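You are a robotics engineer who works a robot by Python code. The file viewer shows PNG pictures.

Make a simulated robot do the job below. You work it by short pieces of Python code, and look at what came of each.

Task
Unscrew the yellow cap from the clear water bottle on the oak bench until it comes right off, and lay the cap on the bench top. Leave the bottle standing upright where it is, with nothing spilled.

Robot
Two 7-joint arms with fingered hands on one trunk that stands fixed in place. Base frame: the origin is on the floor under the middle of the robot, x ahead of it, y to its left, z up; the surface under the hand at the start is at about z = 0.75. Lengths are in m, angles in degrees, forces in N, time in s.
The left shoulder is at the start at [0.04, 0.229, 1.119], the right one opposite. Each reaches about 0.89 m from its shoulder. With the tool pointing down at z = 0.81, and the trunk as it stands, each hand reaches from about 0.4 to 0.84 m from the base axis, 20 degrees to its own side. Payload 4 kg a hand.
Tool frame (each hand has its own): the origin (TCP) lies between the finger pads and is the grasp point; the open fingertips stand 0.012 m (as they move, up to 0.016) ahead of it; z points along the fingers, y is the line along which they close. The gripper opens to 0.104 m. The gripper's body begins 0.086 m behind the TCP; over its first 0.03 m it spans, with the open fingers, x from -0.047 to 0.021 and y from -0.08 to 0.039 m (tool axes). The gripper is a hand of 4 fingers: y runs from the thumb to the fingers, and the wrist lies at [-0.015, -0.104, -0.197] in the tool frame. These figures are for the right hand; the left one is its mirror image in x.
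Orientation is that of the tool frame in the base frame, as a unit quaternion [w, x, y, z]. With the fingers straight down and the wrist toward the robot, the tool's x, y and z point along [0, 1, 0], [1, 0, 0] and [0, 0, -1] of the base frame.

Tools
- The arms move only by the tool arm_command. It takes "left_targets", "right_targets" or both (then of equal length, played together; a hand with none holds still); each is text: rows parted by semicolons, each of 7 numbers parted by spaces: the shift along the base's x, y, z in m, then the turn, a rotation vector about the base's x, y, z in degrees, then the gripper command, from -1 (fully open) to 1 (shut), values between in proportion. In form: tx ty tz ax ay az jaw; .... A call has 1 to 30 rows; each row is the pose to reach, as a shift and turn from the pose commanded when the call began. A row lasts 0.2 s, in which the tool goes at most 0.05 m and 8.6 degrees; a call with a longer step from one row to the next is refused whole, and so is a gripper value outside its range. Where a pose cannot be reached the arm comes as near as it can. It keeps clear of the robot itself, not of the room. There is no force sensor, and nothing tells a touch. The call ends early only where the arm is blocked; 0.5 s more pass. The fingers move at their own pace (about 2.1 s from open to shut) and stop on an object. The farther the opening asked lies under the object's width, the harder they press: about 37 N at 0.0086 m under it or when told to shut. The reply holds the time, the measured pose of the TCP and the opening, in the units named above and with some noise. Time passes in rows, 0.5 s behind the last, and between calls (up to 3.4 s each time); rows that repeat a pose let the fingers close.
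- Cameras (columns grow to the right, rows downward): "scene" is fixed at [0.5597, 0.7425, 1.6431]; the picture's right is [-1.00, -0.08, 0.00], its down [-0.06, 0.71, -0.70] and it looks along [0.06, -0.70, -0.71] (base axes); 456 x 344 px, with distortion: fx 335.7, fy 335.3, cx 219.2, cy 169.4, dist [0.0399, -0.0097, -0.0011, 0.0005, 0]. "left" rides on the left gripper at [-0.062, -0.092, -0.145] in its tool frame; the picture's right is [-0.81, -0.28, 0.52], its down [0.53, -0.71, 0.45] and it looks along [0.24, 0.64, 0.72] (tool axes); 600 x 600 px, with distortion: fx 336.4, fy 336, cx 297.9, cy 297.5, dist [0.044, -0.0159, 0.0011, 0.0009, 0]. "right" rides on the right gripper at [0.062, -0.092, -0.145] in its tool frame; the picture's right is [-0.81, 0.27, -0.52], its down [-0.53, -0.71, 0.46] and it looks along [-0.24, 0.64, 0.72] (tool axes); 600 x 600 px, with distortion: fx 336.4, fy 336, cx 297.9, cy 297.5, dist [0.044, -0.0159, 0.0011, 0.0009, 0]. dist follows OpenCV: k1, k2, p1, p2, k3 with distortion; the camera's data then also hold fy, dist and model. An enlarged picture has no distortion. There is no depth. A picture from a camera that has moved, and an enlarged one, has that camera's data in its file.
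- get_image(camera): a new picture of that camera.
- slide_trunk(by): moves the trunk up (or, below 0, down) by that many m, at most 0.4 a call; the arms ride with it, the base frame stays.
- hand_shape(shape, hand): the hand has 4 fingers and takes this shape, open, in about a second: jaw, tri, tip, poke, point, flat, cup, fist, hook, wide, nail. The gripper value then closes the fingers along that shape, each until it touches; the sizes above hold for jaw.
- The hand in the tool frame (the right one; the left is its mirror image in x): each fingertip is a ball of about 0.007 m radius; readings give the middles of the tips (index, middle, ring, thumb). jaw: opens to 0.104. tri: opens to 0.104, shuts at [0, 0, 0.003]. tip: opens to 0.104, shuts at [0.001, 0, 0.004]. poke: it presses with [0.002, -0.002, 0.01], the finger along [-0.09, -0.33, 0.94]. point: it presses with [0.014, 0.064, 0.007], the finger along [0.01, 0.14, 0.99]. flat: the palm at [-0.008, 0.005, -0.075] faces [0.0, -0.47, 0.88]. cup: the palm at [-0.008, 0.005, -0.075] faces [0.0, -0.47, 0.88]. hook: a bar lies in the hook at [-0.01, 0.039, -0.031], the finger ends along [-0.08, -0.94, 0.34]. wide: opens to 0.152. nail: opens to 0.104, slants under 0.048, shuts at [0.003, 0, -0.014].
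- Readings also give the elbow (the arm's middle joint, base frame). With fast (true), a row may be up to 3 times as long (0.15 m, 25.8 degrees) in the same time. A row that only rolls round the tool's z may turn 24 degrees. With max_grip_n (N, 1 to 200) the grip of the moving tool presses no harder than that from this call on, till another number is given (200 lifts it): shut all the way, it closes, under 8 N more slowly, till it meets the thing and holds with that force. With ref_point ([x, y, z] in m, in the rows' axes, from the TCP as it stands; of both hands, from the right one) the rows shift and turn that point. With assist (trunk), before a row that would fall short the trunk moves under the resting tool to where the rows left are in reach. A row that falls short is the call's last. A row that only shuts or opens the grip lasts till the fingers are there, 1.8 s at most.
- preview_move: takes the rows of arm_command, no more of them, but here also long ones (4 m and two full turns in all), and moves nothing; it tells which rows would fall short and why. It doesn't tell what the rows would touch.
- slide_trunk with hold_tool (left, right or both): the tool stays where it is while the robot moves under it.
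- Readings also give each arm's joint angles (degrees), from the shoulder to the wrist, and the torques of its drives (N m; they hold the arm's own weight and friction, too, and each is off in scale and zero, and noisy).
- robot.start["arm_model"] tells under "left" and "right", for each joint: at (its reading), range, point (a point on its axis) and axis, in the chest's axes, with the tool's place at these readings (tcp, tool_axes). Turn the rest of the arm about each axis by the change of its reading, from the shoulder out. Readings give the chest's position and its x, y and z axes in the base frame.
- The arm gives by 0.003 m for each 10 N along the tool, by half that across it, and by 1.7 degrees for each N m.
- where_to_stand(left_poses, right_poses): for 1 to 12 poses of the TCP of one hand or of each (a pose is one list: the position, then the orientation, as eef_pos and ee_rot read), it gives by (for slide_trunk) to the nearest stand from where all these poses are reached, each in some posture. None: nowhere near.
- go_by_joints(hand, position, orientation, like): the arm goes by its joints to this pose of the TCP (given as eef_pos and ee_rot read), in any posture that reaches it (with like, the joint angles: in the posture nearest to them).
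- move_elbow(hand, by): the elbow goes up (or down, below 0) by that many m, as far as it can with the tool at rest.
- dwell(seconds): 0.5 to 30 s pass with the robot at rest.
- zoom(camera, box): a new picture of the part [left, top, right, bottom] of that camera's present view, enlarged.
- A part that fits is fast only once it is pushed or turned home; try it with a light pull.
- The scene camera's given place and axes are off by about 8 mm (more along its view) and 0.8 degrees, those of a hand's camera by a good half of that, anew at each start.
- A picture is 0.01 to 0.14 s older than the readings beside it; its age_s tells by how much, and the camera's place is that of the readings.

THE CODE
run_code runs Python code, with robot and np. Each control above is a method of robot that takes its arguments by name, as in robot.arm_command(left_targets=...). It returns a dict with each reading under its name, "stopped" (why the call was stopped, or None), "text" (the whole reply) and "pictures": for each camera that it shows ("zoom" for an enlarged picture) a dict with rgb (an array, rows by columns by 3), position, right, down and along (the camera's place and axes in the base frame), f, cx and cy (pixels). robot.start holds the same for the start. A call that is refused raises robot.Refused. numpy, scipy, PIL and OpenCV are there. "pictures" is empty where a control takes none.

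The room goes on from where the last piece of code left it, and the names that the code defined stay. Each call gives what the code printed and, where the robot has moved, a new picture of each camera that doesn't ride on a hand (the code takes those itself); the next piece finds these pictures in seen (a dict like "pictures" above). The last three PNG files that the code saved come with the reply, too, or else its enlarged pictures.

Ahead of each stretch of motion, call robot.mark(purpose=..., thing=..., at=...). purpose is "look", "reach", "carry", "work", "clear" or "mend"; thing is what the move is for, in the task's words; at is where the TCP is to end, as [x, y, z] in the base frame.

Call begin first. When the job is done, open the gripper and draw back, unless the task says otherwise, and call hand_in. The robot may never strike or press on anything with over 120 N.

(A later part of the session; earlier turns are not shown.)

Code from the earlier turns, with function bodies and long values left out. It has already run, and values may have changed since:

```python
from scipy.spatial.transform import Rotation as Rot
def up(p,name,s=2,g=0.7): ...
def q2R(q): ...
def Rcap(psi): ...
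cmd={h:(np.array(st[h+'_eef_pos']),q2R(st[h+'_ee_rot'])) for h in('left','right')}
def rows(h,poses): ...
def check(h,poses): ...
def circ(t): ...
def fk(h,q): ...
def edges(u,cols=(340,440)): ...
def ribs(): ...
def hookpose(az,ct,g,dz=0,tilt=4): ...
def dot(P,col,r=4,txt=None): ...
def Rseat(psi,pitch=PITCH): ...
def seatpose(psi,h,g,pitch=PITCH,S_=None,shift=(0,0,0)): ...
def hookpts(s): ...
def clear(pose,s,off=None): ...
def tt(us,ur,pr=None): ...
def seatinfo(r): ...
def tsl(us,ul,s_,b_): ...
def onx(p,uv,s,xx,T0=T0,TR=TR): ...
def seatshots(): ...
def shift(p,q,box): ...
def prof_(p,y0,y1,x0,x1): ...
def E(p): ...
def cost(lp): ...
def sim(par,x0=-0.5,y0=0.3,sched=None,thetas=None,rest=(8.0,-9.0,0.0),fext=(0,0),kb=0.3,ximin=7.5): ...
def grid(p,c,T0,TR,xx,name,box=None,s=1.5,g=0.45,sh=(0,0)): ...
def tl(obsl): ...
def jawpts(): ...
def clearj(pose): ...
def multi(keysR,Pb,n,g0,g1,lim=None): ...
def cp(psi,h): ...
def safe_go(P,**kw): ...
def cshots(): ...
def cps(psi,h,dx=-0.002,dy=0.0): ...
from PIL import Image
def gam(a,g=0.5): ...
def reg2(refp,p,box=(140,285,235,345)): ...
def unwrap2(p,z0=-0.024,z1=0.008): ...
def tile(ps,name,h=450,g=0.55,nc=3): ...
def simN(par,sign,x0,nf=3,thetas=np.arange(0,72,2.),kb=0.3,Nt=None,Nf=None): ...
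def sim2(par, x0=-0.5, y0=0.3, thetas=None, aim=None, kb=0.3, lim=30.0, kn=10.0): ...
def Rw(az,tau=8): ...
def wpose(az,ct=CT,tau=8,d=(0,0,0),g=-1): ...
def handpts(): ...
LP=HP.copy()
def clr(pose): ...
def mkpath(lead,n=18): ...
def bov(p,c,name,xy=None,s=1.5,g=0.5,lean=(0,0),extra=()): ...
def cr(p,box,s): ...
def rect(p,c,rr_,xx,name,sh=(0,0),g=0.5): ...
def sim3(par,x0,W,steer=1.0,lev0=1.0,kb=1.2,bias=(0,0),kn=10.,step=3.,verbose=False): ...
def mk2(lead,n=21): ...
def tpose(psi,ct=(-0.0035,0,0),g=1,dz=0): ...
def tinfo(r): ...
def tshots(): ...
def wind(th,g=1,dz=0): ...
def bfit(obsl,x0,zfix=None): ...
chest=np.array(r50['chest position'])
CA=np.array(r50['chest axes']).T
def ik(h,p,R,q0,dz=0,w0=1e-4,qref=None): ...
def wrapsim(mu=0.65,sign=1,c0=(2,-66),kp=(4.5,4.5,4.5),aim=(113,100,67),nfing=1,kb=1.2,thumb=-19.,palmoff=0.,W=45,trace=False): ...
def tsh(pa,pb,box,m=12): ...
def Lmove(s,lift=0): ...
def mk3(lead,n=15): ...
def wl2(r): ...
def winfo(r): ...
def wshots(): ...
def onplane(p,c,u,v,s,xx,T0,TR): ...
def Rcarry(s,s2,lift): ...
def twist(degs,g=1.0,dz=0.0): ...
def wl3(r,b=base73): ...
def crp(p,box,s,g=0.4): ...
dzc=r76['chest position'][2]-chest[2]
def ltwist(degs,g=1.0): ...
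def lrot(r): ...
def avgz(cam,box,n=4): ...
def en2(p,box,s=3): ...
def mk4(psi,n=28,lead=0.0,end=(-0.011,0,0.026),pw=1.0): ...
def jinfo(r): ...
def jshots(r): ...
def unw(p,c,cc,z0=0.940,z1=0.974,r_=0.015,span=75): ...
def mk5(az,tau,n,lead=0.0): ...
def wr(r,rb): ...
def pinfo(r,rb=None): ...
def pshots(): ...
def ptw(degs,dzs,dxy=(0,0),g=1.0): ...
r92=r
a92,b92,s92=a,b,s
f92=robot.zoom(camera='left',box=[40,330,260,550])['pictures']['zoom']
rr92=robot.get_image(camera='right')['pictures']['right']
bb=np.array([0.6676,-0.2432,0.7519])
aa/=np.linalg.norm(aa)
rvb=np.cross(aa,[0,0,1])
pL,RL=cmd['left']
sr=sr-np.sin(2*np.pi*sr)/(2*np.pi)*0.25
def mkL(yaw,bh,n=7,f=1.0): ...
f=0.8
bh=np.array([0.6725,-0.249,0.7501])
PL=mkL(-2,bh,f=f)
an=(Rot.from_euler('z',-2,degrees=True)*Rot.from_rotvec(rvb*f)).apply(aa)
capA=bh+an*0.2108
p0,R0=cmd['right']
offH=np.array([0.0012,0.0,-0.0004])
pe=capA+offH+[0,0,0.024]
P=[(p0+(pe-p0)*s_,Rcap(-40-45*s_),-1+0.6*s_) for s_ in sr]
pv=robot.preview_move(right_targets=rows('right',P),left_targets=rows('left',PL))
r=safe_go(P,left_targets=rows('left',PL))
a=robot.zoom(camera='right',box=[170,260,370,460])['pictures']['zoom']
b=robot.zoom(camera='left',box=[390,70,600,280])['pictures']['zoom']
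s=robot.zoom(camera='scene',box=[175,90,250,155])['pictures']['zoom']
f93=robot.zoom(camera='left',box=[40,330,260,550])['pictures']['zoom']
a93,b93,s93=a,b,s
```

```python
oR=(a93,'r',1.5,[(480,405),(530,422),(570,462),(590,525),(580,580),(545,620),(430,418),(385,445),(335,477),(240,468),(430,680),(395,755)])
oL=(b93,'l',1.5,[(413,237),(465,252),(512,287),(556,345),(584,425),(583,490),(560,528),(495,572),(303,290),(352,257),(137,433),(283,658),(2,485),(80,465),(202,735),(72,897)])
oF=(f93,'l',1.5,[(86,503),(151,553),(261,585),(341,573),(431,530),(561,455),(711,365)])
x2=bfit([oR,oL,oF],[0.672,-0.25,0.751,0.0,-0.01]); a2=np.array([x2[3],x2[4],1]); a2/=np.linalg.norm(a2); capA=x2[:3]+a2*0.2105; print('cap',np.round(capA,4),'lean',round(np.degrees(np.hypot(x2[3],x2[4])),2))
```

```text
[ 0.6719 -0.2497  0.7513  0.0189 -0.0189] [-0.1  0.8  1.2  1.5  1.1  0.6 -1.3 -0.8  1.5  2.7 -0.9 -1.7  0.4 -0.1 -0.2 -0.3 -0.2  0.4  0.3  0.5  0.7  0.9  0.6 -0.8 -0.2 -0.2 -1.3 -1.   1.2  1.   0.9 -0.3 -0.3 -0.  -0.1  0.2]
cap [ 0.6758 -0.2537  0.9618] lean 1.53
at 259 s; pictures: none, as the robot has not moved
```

```python
capA=np.array([0.6752,-0.2535,0.9615]); offH=np.array([0.0013,0.0004,0.0003])
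CG=np.array([-0.0008,0.0,0.003])
p0,R0=cmd['right']; p1,R1,_=tpose(-85,CG)
P=[(p0+(p1-p0)*s_,R1,g_) for s_,g_ in ((0.35,-0.3),(0.75,-0.2),(1.0,-0.1))]+[(p1,R1,1.0)]*3
robot.mark(purpose='reach',thing='yellow cap',at=[float(v) for v in np.round(p1-offH,4)])
r=safe_go(P,max_grip_n=20); r94=r
def ginfo(r):
    T0=np.array(r['right_eef_pos']); TR=q2R(r['right_ee_rot']); c=circ(r['right_fingertips'])
    print('tips',(np.array(r['right_fingertips'])[[0,1,3]]*1e3).round(1).tolist(),'circ',c,'centre',np.round(T0+TR.apply([c[0][0],c[0][1],0.003]),4))
    print('R cmd-meas-off',np.round((cmd['right'][0]-T0-offH)*1e3,1),'R rot err',np.round(np.degrees((TR*cmd['right'][1].inv()).as_rotvec()),2),'L pos',r['left_eef_pos'],'L rot',lrot(r))
def gshots():
    a=robot.zoom(camera='right',box=[170,260,370,460])['pictures']['zoom']; b=robot.zoom(camera='left',box=[390,60,600,270])['pictures']['zoom']; s=robot.zoom(camera='scene',box=[180,78,240,125])['pictures']['zoom']
    up(a,'o1.png',1.5,0.5); up(b,'o2.png',1.5,0.5); up(s,'o3.png',2,0.55); return a,b,s
ginfo(r); a94,b94,s94=gshots()
```

```text
t: 262.9
left_eef_pos: [0.6793, -0.2895, 0.8486]
left_ee_rot: [0.576, 0.432, 0.539, -0.437]
left_grip_width: 0.0289
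left_shape: jaw
left_fingertips: [[-0.0066, 0.0201, 0.0013], [0.0104, 0.0097, 0.0016], [0.0269, 0.0145, -0.003], [0.0004, -0.0172, -0.0001]]
left_joint angles: [45.7, -21.4, -39.3, 46.7, -66.0, -4.1, 170.5]
left_joint torques: [18.53, -10.63, 3.36, 6.49, 0.09, -0.26, -0.2]
left_elbow: [0.2806, 0.0862, 0.8372]
right_eef_pos: [0.6766, -0.2546, 0.9644]
right_ee_rot: [0.002, 0.999, 0.04, -0.007]
right_grip_width: 0.0234
right_shape: tri
right_fingertips: [[0.0087, 0.0141, 0.0041], [-0.0084, 0.0191, 0.0043], [-0.025, -0.0058, -0.064], [0.0004, -0.0222, 0.0029]]
right_joint angles: [113.7, 15.4, -116.7, 52.8, 86.0, -105.1, 112.8]
right_joint torques: [23.95, -0.35, 4.44, -3.5, -0.73, -0.46, 0.03]
right_elbow: [0.3566, -0.2933, 1.1644]
right joints allow a turn about the tool's z of: [10.0, -160.0]
trunk travel left (down, up): [-0.241, 0.266]
chest position: [0.0147, 0.0002, 1.0378]
chest axes: [[0.9999, 0.0, -0.0143], [0.0, 1.0, 0.0002], [0.0143, -0.0002, 0.9999]]
tips [[8.7, 14.1, 4.1], [-8.4, 19.1, 4.3], [0.4, -22.2, 2.9]] circ (array([-0.0052, -0.0018]), 0.0212, array([ 49.,  99., -75.])) centre [ 0.6712 -0.2532  0.9615]
R cmd-meas-off [-0.6  1.2  0.1] R rot err [-0.26  0.79 -0.41] L pos [0.6793, -0.2895, 0.8486] L rot [-0.53 -0.85  0.13]
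at 263 s; pictures: scene, o1.png, o2.png, o3.png
```

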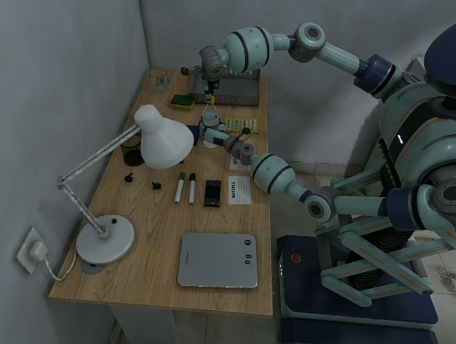

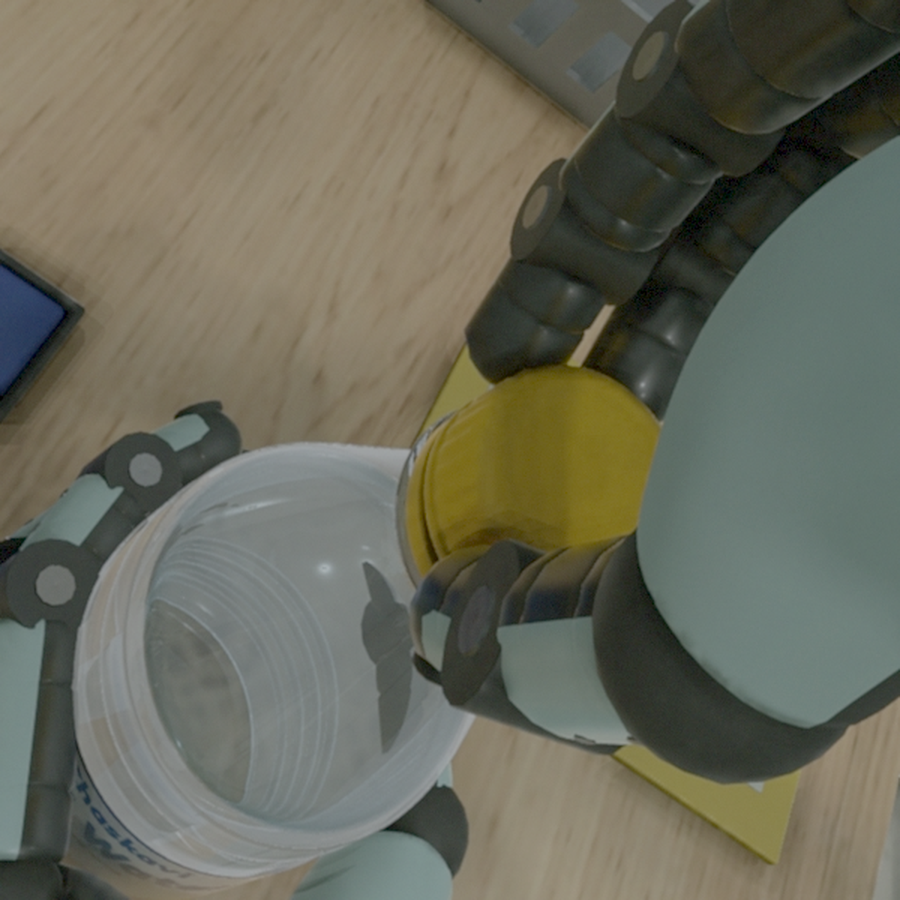

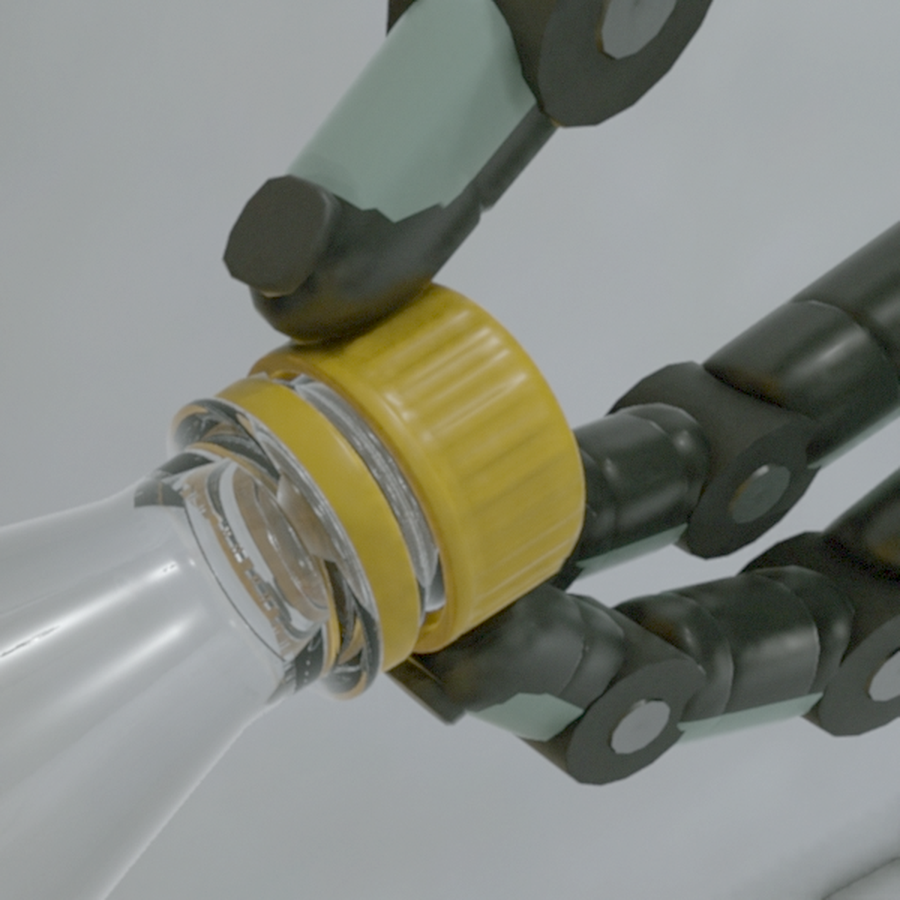

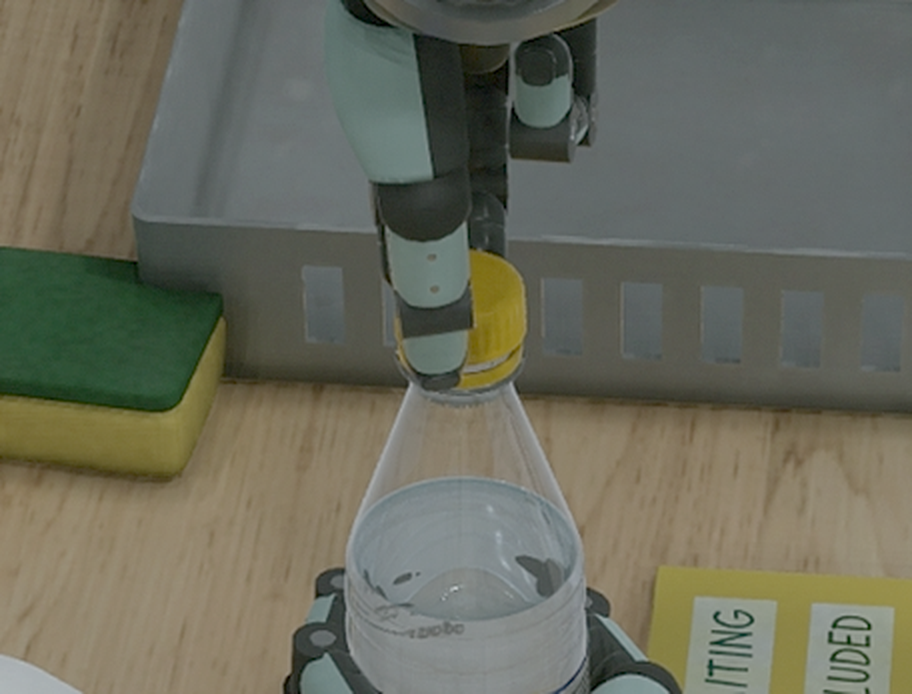

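```python
capA=np.array([0.6726,-0.2532,0.9615])
def stroke(psi0,psi1,ct,rise,n,g=1.0,off=None):
    p0,R0=cmd['right']; c0=p0+R0.apply(ct); c1=np.r_[(capA+(offH if off is None else off))[:2],c0[2]+rise]
    ss=np.arange(1,n+1)/n; ss=ss-np.sin(2*np.pi*ss)/(2*np.pi)*0.1; P=[]
    for s_ in ss:
        R=Rcap(psi0+(psi1-psi0)*s_); c=c0+(c1-c0)*np.array([min(1,2.5*s_)]*2+[s_]); P.append((c-R.apply(ct),R,g))
    return P
P=stroke(-85,70,np.array([-0.0047,-0.0016,0.003]),0.0015,20); print(check('right',P))
robot.mark(purpose='work',thing='yellow cap',at=[float(v) for v in np.round(P[-1][0]-offH,4)])
r=safe_go(P); r95=r; ginfo(r); a95,b95,s95=gshots()
```

```text
(np.float64(0.0007), np.float64(8.51))
t: 267.5
left_eef_pos: [0.681, -0.2896, 0.8486]
left_ee_rot: [0.574, 0.431, 0.541, -0.438]
left_grip_width: 0.0284
left_shape: jaw
left_fingertips: [[-0.0053, 0.0193, 0.0012], [0.0104, 0.0097, 0.0016], [0.0269, 0.0145, -0.003], [0.0004, -0.0172, -0.0001]]
left_joint angles: [46.4, -21.2, -40.1, 46.0, -65.2, -4.3, 171.0]
left_joint torques: [16.69, -10.22, 2.17, 4.37, 0.01, -0.09, -0.4]
left_elbow: [0.2858, 0.0865, 0.8404]
right_eef_pos: [0.6679, -0.2505, 0.9653]
right_ee_rot: [0.0, 0.175, 0.985, 0.003]
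right_grip_width: 0.0181
right_shape: tri
right_fingertips: [[0.0078, 0.0096, 0.0024], [-0.0074, 0.0168, 0.0027], [-0.0252, -0.0043, -0.0665], [0.0003, -0.0189, 0.001]]
right_joint angles: [101.8, 37.0, -87.7, 53.0, 121.4, -79.6, -53.0]
right_joint torques: [22.18, -1.08, 6.33, -0.56, 0.16, 0.59, 0.04]
right_elbow: [0.3275, -0.4121, 1.0988]
right joints allow a turn about the tool's z of: [170.0, -10.0]
trunk travel left (down, up): [-0.241, 0.266]
chest position: [0.0141, 0.0004, 1.0376]
chest axes: [[0.9999, 0.0, -0.0136], [0.0, 1.0, -0.0001], [0.0136, 0.0001, 0.9999]]
tips [[7.8, 9.6, 2.4], [-7.4, 16.8, 2.7], [0.3, -18.9, 1.0]] circ (array([-0.0069, -0.0018]), 0.0186, array([ 38.,  92., -67.])) centre [ 0.6738 -0.2545  0.9623]
R cmd-meas-off [0.8 0.4 0.7] R rot err [ 0.34 -0.06 -0.15] L pos [0.681, -0.2896, 0.8486] L rot [-0.46 -0.49  0.12]
at 268 s; pictures: scene, o1.png, o2.png, o3.png
```

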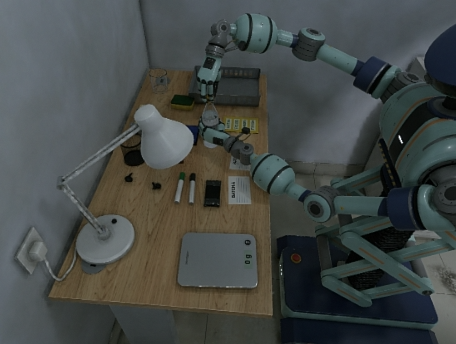

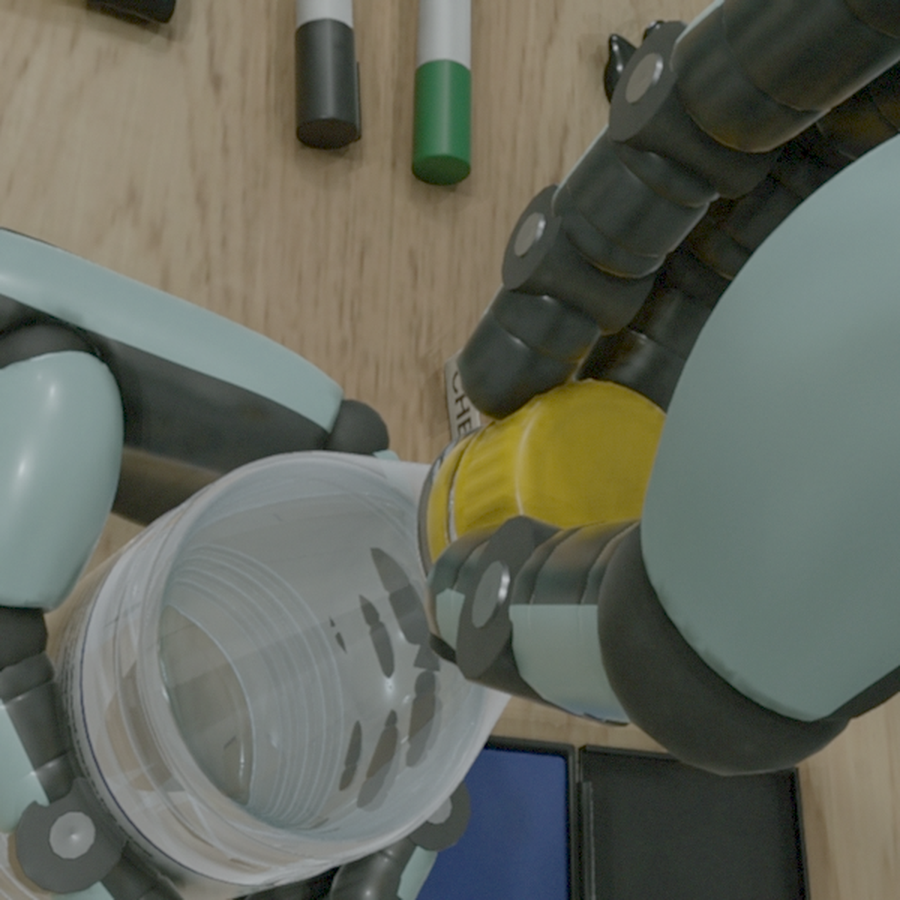

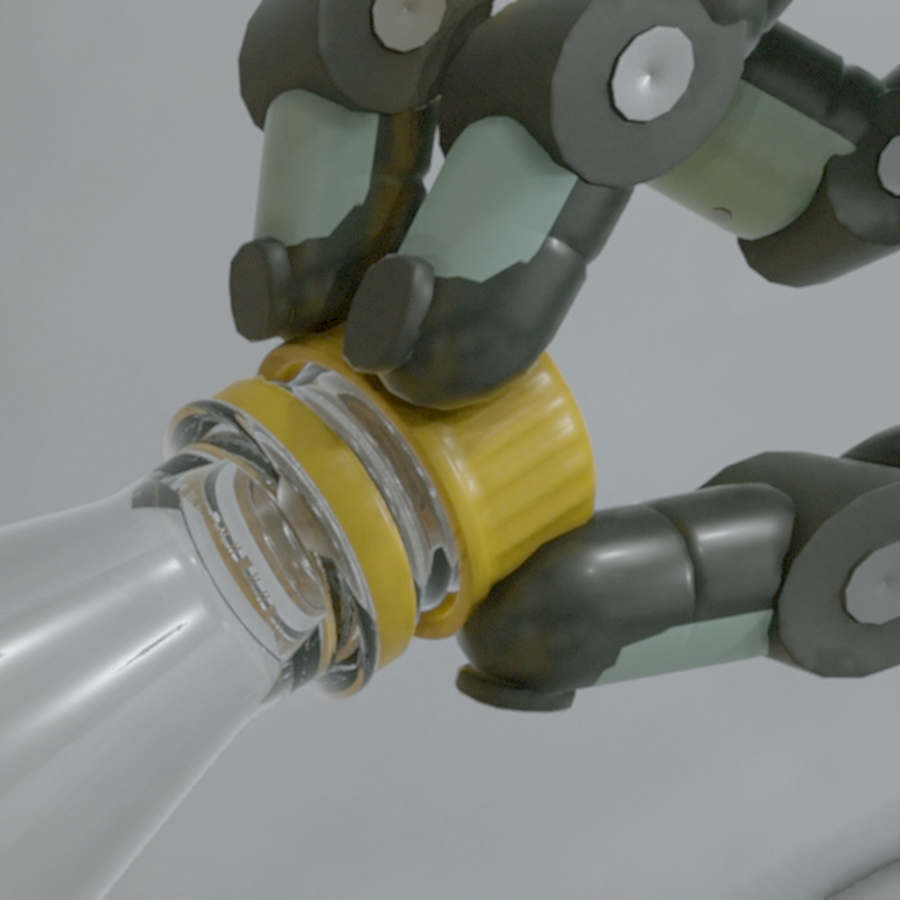

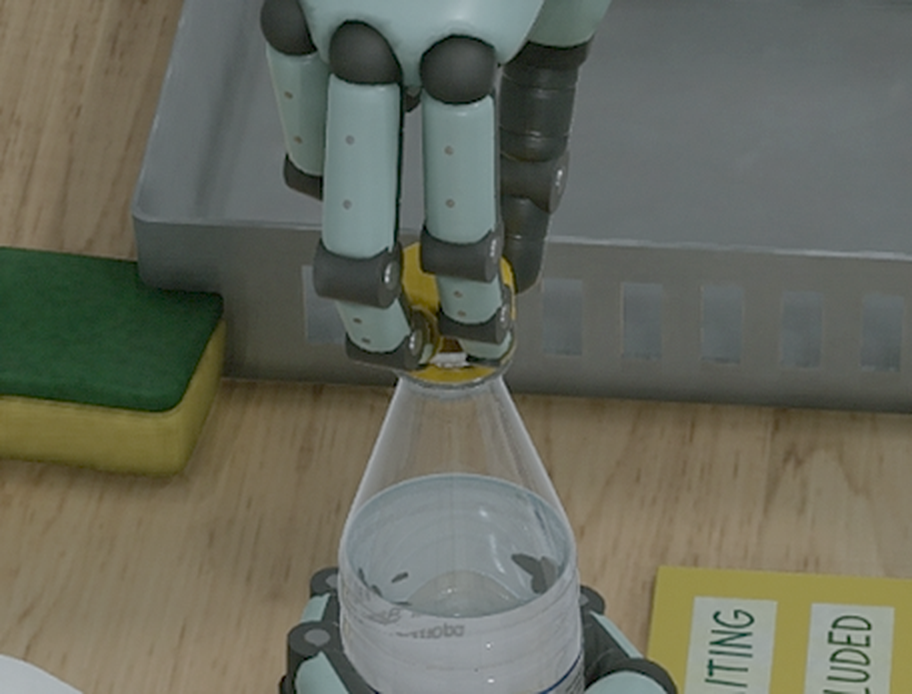

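```python
capA=np.array([0.6726,-0.2537,0.963])
def regrip(z,psi0=70,psi1=-85,xy=(0.6742,-0.2526)):
    p0,R0=cmd['right']; pe=np.array([xy[0],xy[1],z])
    P=[(p0,R0,-0.15),(pe,Rcap(psi0-7),-0.15)]
    fr=np.array([0.09,0.22,0.36,0.51,0.66,0.80,0.92,1.0]); P+=[(pe,Rcap(psi0-7+(psi1-psi0+7)*f_),-0.15 if f_<0.9 else 0.0) for f_ in fr]
    P+=[(pe,Rcap(psi1),1.0)]*2
    return P
def gap(b):
    u=unw(b,'l',capA[:2],z0=0.940,z1=0.985); return u
P=regrip(0.9663); print(check('right',P))
robot.mark(purpose='reach',thing='yellow cap',at=[0.6735,-0.2537,0.966])
r=safe_go(P,max_grip_n=18); r96=r; ginfo(r)
b96=robot.zoom(camera='left',box=[390,60,600,270])['pictures']['zoom']
c=circ(r['right_fingertips'])
if not r['stopped'] and 0.018<c[1]<0.024 and abs(c[0][0])<0.006:
    ct=np.array([c[0][0]+0.001,c[0][1]*0.7,0.003])
    P=stroke(-85,70,ct,0.0018,20); print(check('right',P))
    robot.mark(purpose='work',thing='yellow cap',at=[float(v) for v in np.round(P[-1][0]-offH,4)])
    r=safe_go(P); r97=r; ginfo(r)
a97,b97,s97=gshots(); tile([b94,b95,b96,b97],'o1.png',h=600,nc=2)
```

```text
(np.float64(0.0051), np.float64(22.2))
t: 273.6
left_eef_pos: [0.6796, -0.2892, 0.8483]
left_ee_rot: [0.575, 0.43, 0.54, -0.439]
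left_grip_width: 0.0285
left_shape: jaw
left_fingertips: [[-0.0071, 0.019, 0.0007], [0.0104, 0.0097, 0.0016], [0.0269, 0.0145, -0.003], [0.0004, -0.0172, -0.0001]]
left_joint angles: [46.2, -21.1, -40.0, 46.5, -65.3, -4.3, 171.0]
left_joint torques: [18.23, -11.42, 2.39, 6.11, -0.05, 0.16, -0.41]
left_elbow: [0.2815, 0.0849, 0.8354]
right_eef_pos: [0.6742, -0.2528, 0.9658]
right_ee_rot: [0.002, 0.999, 0.041, -0.004]
right_grip_width: 0.0225
right_shape: tri
right_fingertips: [[0.0092, 0.0151, 0.0041], [-0.0092, 0.0179, 0.0039], [-0.0247, -0.0068, -0.0623], [0.0002, -0.0217, 0.0029]]
right_joint angles: [116.0, 14.9, -121.3, 54.1, 90.2, -103.1, 113.6]
right_joint torques: [22.39, -2.17, 5.0, -4.13, -0.41, -0.2, 0.08]
right_elbow: [0.3516, -0.29, 1.1711]
right joints allow a turn about the tool's z of: [20.0, -170.0]
trunk travel left (down, up): [-0.241, 0.266]
chest position: [0.0148, 0.0013, 1.0361]
chest axes: [[0.9999, 0.0, -0.0139], [0.0, 1.0, 0.0], [0.0139, 0.0, 0.9999]]
tips [[9.2, 15.1, 4.1], [-9.2, 17.9, 3.9], [0.2, -21.7, 2.9]] circ (array([-0.0027, -0.0015]), 0.0204, array([ 54., 108., -82.])) centre [ 0.6714 -0.2515  0.9628]
R cmd-meas-off [-1.3 -0.2  0.2] R rot err [-0.25  0.45 -0.3 ] L pos [0.6796, -0.2892, 0.8483] L rot [-0.68 -0.52  0.12]
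(np.float64(0.0003), np.float64(8.51))
t: 278.5
left_eef_pos: [0.6789, -0.2904, 0.8482]
left_ee_rot: [0.575, 0.431, 0.54, -0.438]
left_grip_width: 0.0282
left_shape: jaw
left_fingertips: [[-0.0063, 0.0193, 0.0013], [0.0104, 0.0097, 0.0016], [0.0269, 0.0145, -0.003], [0.0004, -0.0172, -0.0001]]
left_joint angles: [46.5, -20.8, -41.1, 46.7, -64.5, -4.9, 171.3]
left_joint torques: [18.69, -10.27, 3.18, 5.91, 0.07, -0.17, -0.29]
left_elbow: [0.2836, 0.0877, 0.8367]
right_eef_pos: [0.6715, -0.2527, 0.9685]
right_ee_rot: [0.001, 0.175, 0.985, 0.005]
right_grip_width: 0.0216
right_shape: tri
right_fingertips: [[0.0109, 0.0155, 0.004], [-0.0084, 0.0171, 0.0039], [-0.0245, -0.0038, -0.0659], [0.0002, -0.0217, 0.0029]]
right_joint angles: [103.9, 36.2, -91.7, 50.7, 124.9, -79.3, -54.8]
right_joint torques: [21.62, -1.63, 5.35, -0.25, 0.44, 0.41, 0.1]
right_elbow: [0.3257, -0.4086, 1.1038]
right joints allow a turn about the tool's z of: [170.0, -10.0]
trunk travel left (down, up): [-0.241, 0.266]
chest position: [0.0131, -0.0, 1.0357]
chest axes: [[0.9999, 0.0, -0.0138], [0.0, 1.0, 0.0002], [0.0138, -0.0002, 0.9999]]
tips [[10.9, 15.5, 4.0], [-8.4, 17.1, 3.9], [0.2, -21.7, 2.9]] circ (array([-0.0002, -0.0014]), 0.0203, array([ 57., 114., -89.])) centre [ 0.6712 -0.2541  0.9655]
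R cmd-meas-off [-0.1  0.6 -0.7] R rot err [ 0.54 -0.21 -0.15] L pos [0.6789, -0.2904, 0.8482] L rot [-0.56 -0.62  0.12]
at 279 s; pictures: scene, o2.png, o3.png, o1.png
```

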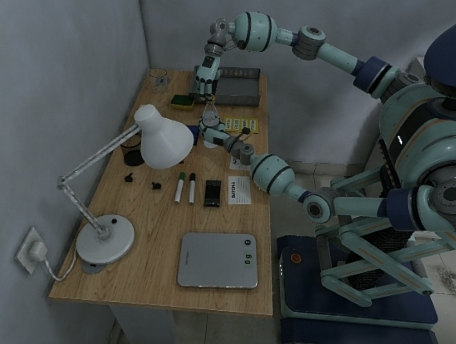

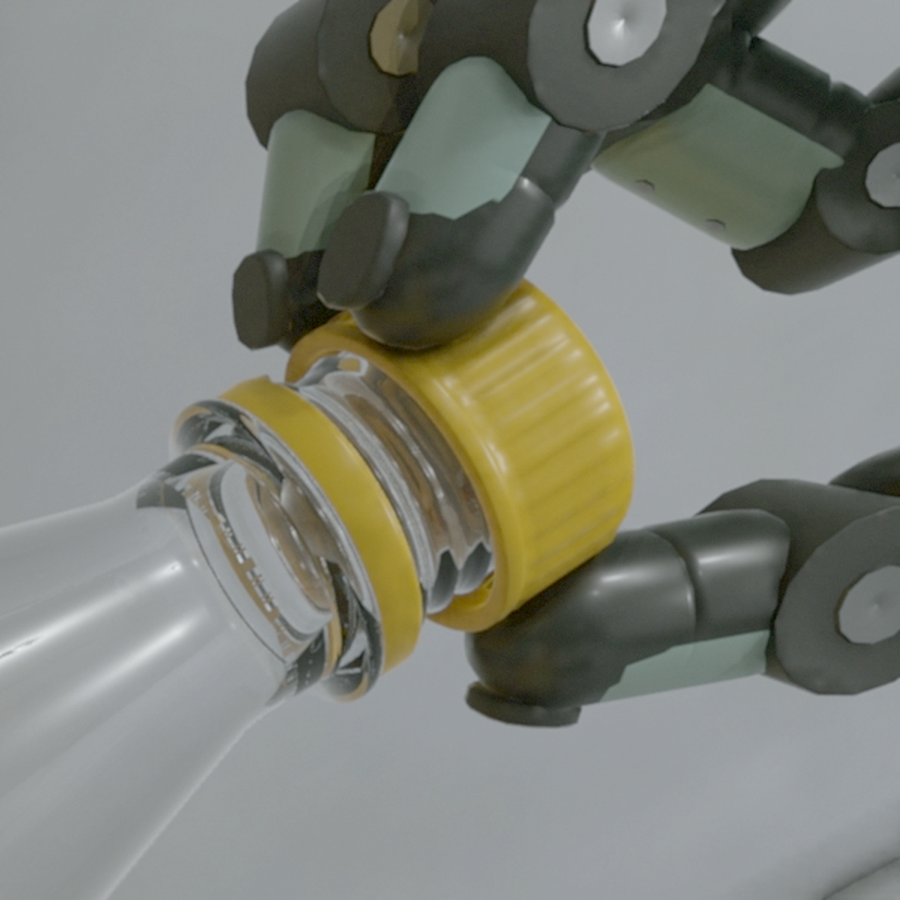

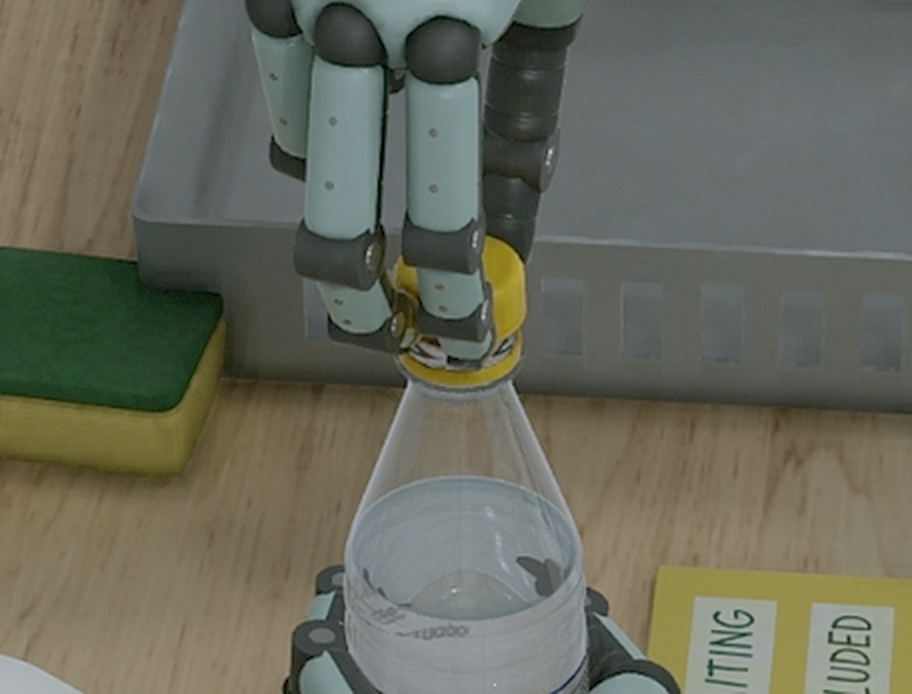

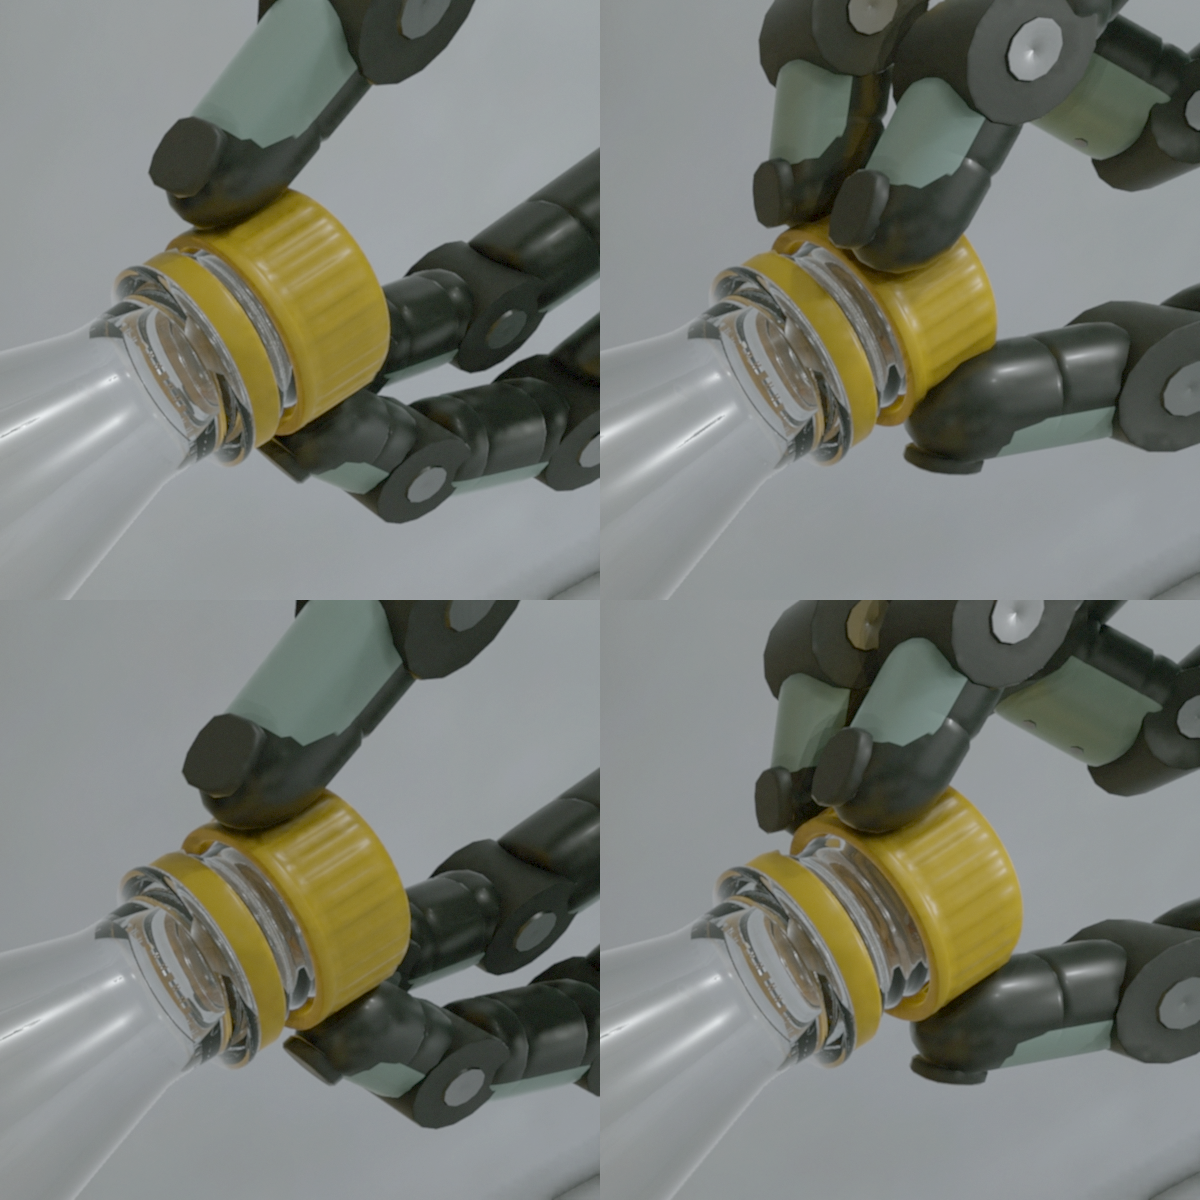

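```python
us=[unw(b,'l',np.array([0.6735,-0.2530]),z0=0.940,z1=0.982) for b in (b94,b95,b96,b97)]
for u in us: print(edges(u,(420,480)),edges(u,(500,540)))
Image.fromarray(np.vstack([np.hstack([gam(us[0],.55),gam(us[1],.55)]),np.hstack([gam(us[2],.55),gam(us[3],.55)])])).save('o1.png')
```

```text
[16.208, 28.614, 30.736, 34.49] [16.338, 28.713, 31.047, 34.623, 38.001, 38.802]
[15.715, 27.611, 31.478, 35.107] [16.032, 27.914, 31.877, 35.368, 39.04, 39.678]
[15.052, 27.439, 31.38, 35.217] [14.938, 27.508, 31.554, 35.265, 38.689, 38.978]
[12.444, 24.821, 30.979, 34.728] [12.433, 24.752, 31.178, 34.824]
at 279 s; pictures: o1.png
```

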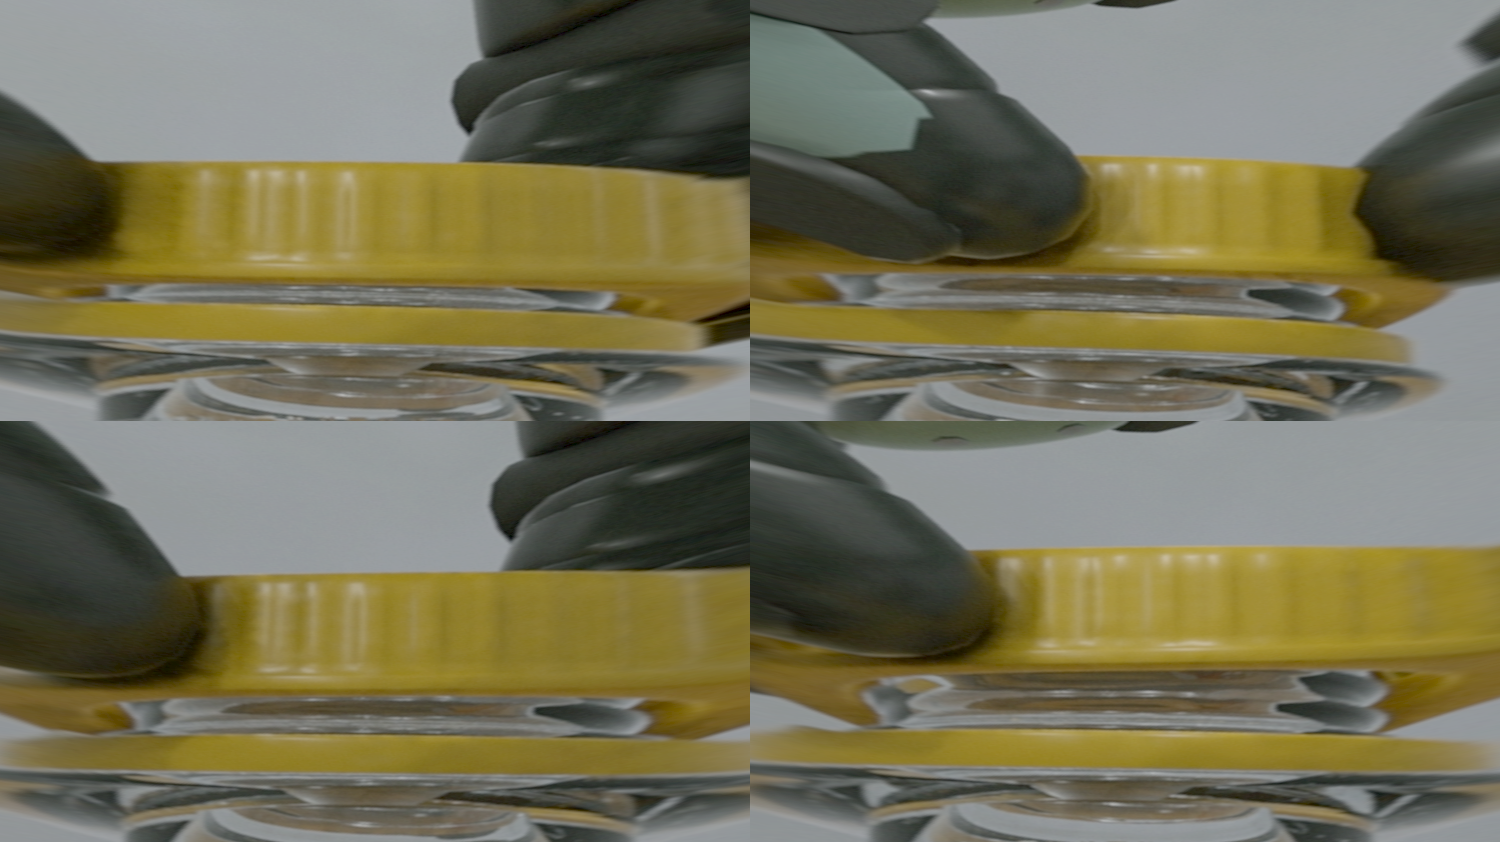

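```python
p0,R0=cmd['right']
robot.mark(purpose='work',thing='yellow cap',at=[float(v) for v in np.round(p0-offH+[0,0,0.005],4)])
r=safe_go([(p0+[0,0,d_],R0,1.0) for d_ in (0.002,0.005)]); r98=r; ginfo(r)
a98,b98,s98=gshots(); u=unw(b98,'l',np.array([0.6735,-0.2530]),z0=0.940,z1=0.985); print(edges(u,(420,480)),edges(u,(500,540)))
```

```text
t: 279.2
left_eef_pos: [0.679, -0.2903, 0.8482]
left_ee_rot: [0.575, 0.431, 0.54, -0.438]
left_grip_width: 0.0282
left_shape: jaw
left_fingertips: [[-0.0063, 0.0193, 0.0013], [0.0104, 0.0097, 0.0016], [0.0269, 0.0145, -0.003], [0.0004, -0.0172, -0.0001]]
left_joint angles: [46.5, -20.8, -41.1, 46.7, -64.5, -4.9, 171.3]
left_joint torques: [18.5, -10.36, 3.61, 5.91, -0.06, -0.15, -0.34]
left_elbow: [0.2836, 0.0877, 0.8367]
right_eef_pos: [0.672, -0.2517, 0.9731]
right_ee_rot: [0.001, 0.175, 0.985, 0.005]
right_grip_width: 0.0216
right_shape: tri
right_fingertips: [[0.0109, 0.0155, 0.004], [-0.0084, 0.0171, 0.0039], [-0.0245, -0.0038, -0.0659], [0.0002, -0.0217, 0.0029]]
right_joint angles: [104.2, 35.9, -91.6, 50.3, 124.8, -79.7, -54.7]
right_joint torques: [20.91, -2.36, 5.86, -0.81, 0.47, 0.25, 0.09]
right_elbow: [0.3288, -0.406, 1.1081]
right joints allow a turn about the tool's z of: [170.0, -10.0]
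trunk travel left (down, up): [-0.241, 0.266]
chest position: [0.0131, 0.0001, 1.0357]
chest axes: [[0.9999, 0.0, -0.0138], [0.0, 1.0, 0.0], [0.0138, 0.0, 0.9999]]
tips [[10.9, 15.5, 4.0], [-8.4, 17.1, 3.9], [0.2, -21.7, 2.9]] circ (array([-0.0002, -0.0014]), 0.0203, array([ 57., 114., -89.])) centre [ 0.6717 -0.2531  0.9701]
R cmd-meas-off [-0.6 -0.4 -0.3] R rot err [ 0.54 -0.21 -0.15] L pos [0.679, -0.2903, 0.8482] L rot [-0.56 -0.62  0.12]
[12.214, 24.47, 34.024, 37.763] [12.263, 24.537, 34.277, 37.885]
at 279 s; pictures: scene, o1.png, o2.png, o3.png
```

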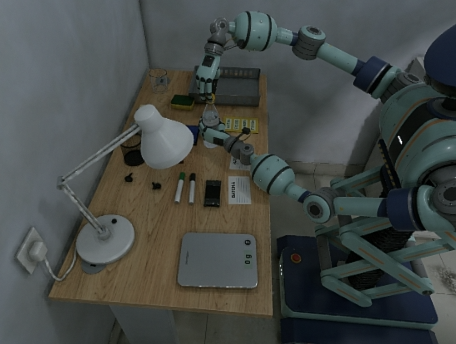

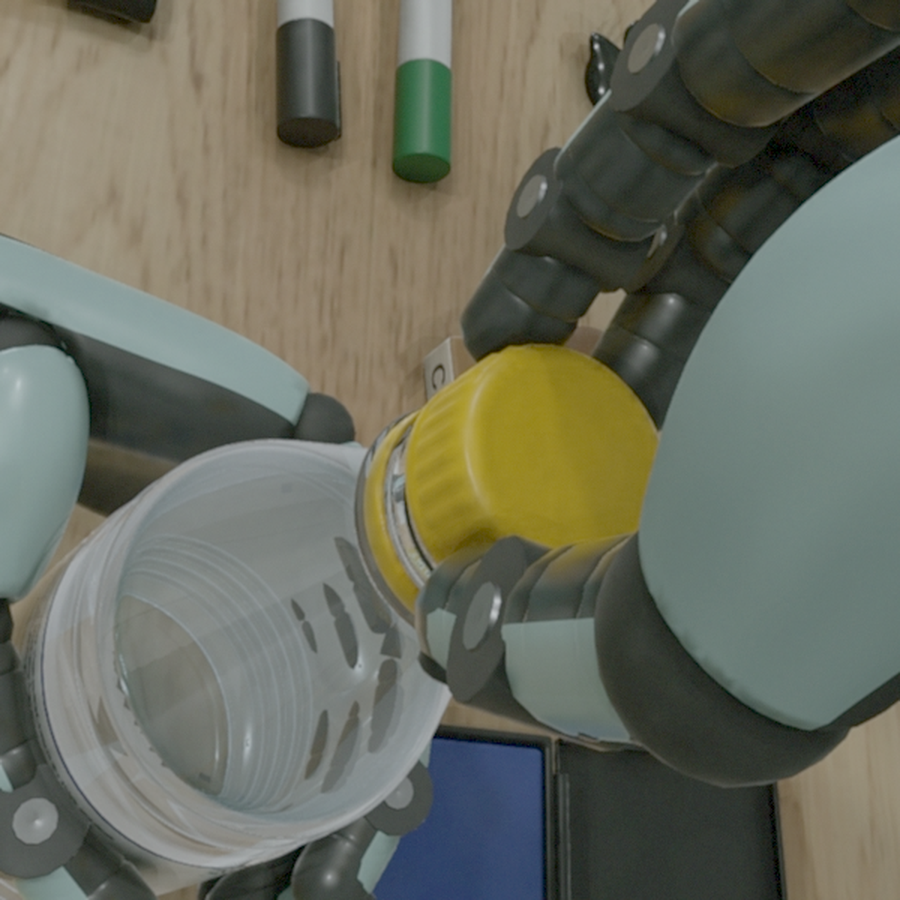

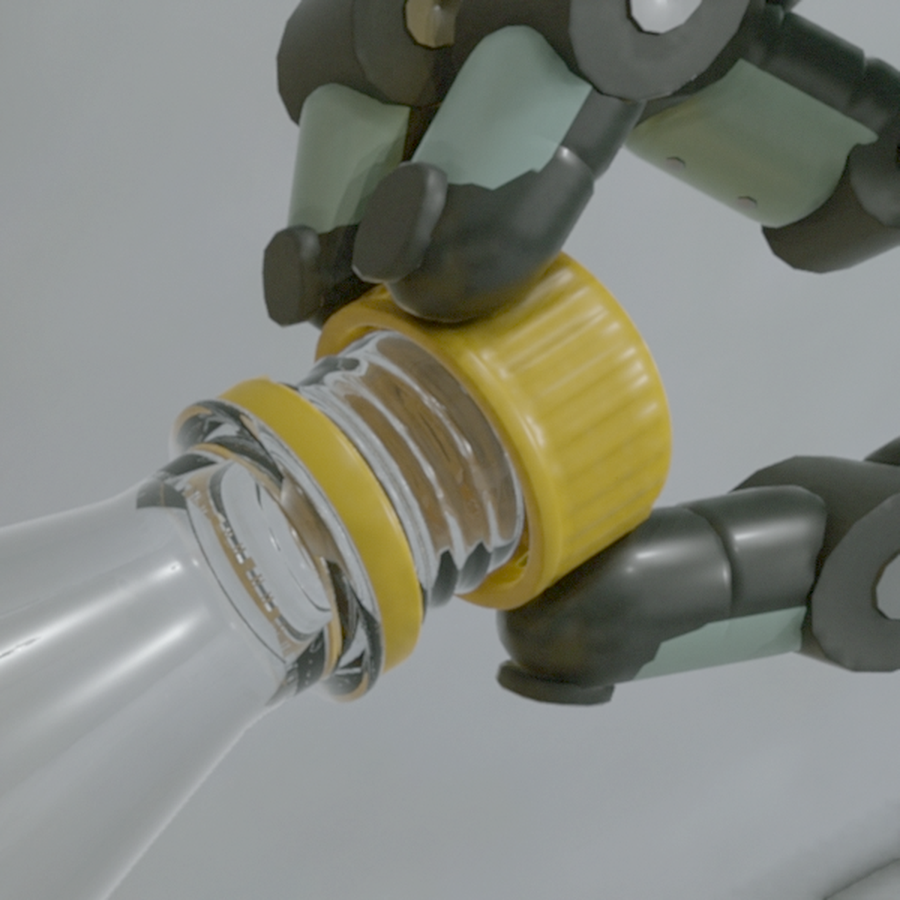

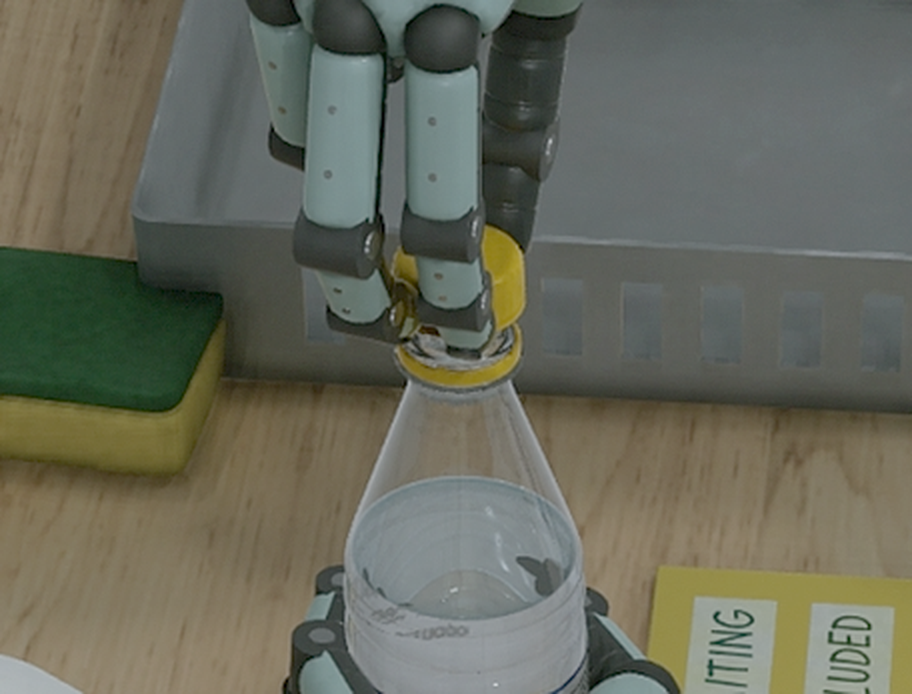

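```python
spot=np.array([0.682,-0.395,0.75]); th=np.linspace(0,2*np.pi,25)
ring=[spot+[0.04*np.cos(t),0.04*np.sin(t),0] for t in th]+[spot]
s=robot.zoom(camera='scene',box=[165,75,275,160])['pictures']['zoom']; bov(s,'s','o1.png',s=2,g=0.6,extra=ring)
bov(rr92,'r','o2.png',extra=ring)
p0,R0=cmd['right']; psi1=20
pe=spot+[0,0,0.0095]+offH
ctrl=np.array([p0,p0+[0,0,0.085],[pe[0],pe[1]-0.01,1.05],[pe[0],pe[1],0.86],pe])
def bezn(c,s):
    c=np.array(c,float)
    while len(c)>1: c=c[:-1]*(1-s)+c[1:]*s
    return c[0]
S=np.linspace(0,1,400); X=np.array([bezn(ctrl,s_) for s_ in S]); L=np.r_[0,np.cumsum(np.linalg.norm(np.diff(X,axis=0),axis=1))]
n=19; v=np.r_[0.008,0.012,0.017,0.022,[0.03]*9,0.026,0.02,0.013,0.008,0.005,0.003]; fr=np.cumsum(v)/v.sum()
P=[]
for f_ in fr:
    p=np.array([np.interp(f_*L[-1],L,X[:,k]) for k in range(3)]); u=np.clip((f_-0.05)/0.7,0,1); u=u*u*(3-2*u)
    P.append((p,Rcap(70+(psi1-70)*u),1.0))
print(round(L[-1],3),check('right',P)); print(np.round([p for p,_,_ in P],3))
TLp,TLR=np.array(r98['left_eef_pos']),q2R(r98['left_ee_rot']); LW=TLp+TLR.apply(LP[:,:3]); print([clr(x)[::2] for x in P])
pv=robot.preview_move(right_targets=rows('right',P)); print(pv['text'])
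```

```text
0.373 (np.float64(0.0277), np.float64(7.92))
[[ 0.673 -0.252  0.98 ]
 [ 0.673 -0.255  0.991]
 [ 0.673 -0.262  1.005]
 [ 0.675 -0.279  1.016]
 [ 0.676 -0.306  1.018]
 [ 0.678 -0.331  1.006]
 [ 0.68  -0.35   0.986]
 [ 0.681 -0.365  0.963]
 [ 0.682 -0.376  0.938]
 [ 0.682 -0.383  0.911]
 [ 0.683 -0.389  0.884]
 [ 0.683 -0.392  0.857]
 [ 0.683 -0.394  0.829]
 [ 0.683 -0.395  0.805]
 [ 0.683 -0.395  0.787]
 [ 0.683 -0.395  0.775]
 [ 0.683 -0.395  0.767]
 [ 0.683 -0.395  0.763]
 [ 0.683 -0.395  0.76 ]]
[(0.0364, 0.104), (0.0386, 0.114), (0.0408, 0.128), (0.0424, 0.14), (0.0405, 0.142), (0.0354, 0.13), (0.0415, 0.114), (0.0585, 0.097), (0.0708, 0.082), (0.0747, 0.073), (0.082, 0.069), (0.0862, 0.07), (0.0859, 0.072), (0.0842, 0.075), (0.0843, 0.078), (0.0843, 0.07), (0.0842, 0.065), (0.0842, 0.063), (0.0842, 0.061)]
every row is in reach
right fingertips at the last pose, as now bent (base frame): [[0.694, -0.381, 0.756], [0.701, -0.398, 0.756], [0.686, -0.42, 0.826], [0.662, -0.402, 0.757]]
at 279 s; pictures: scene, o1.png, o2.png
```

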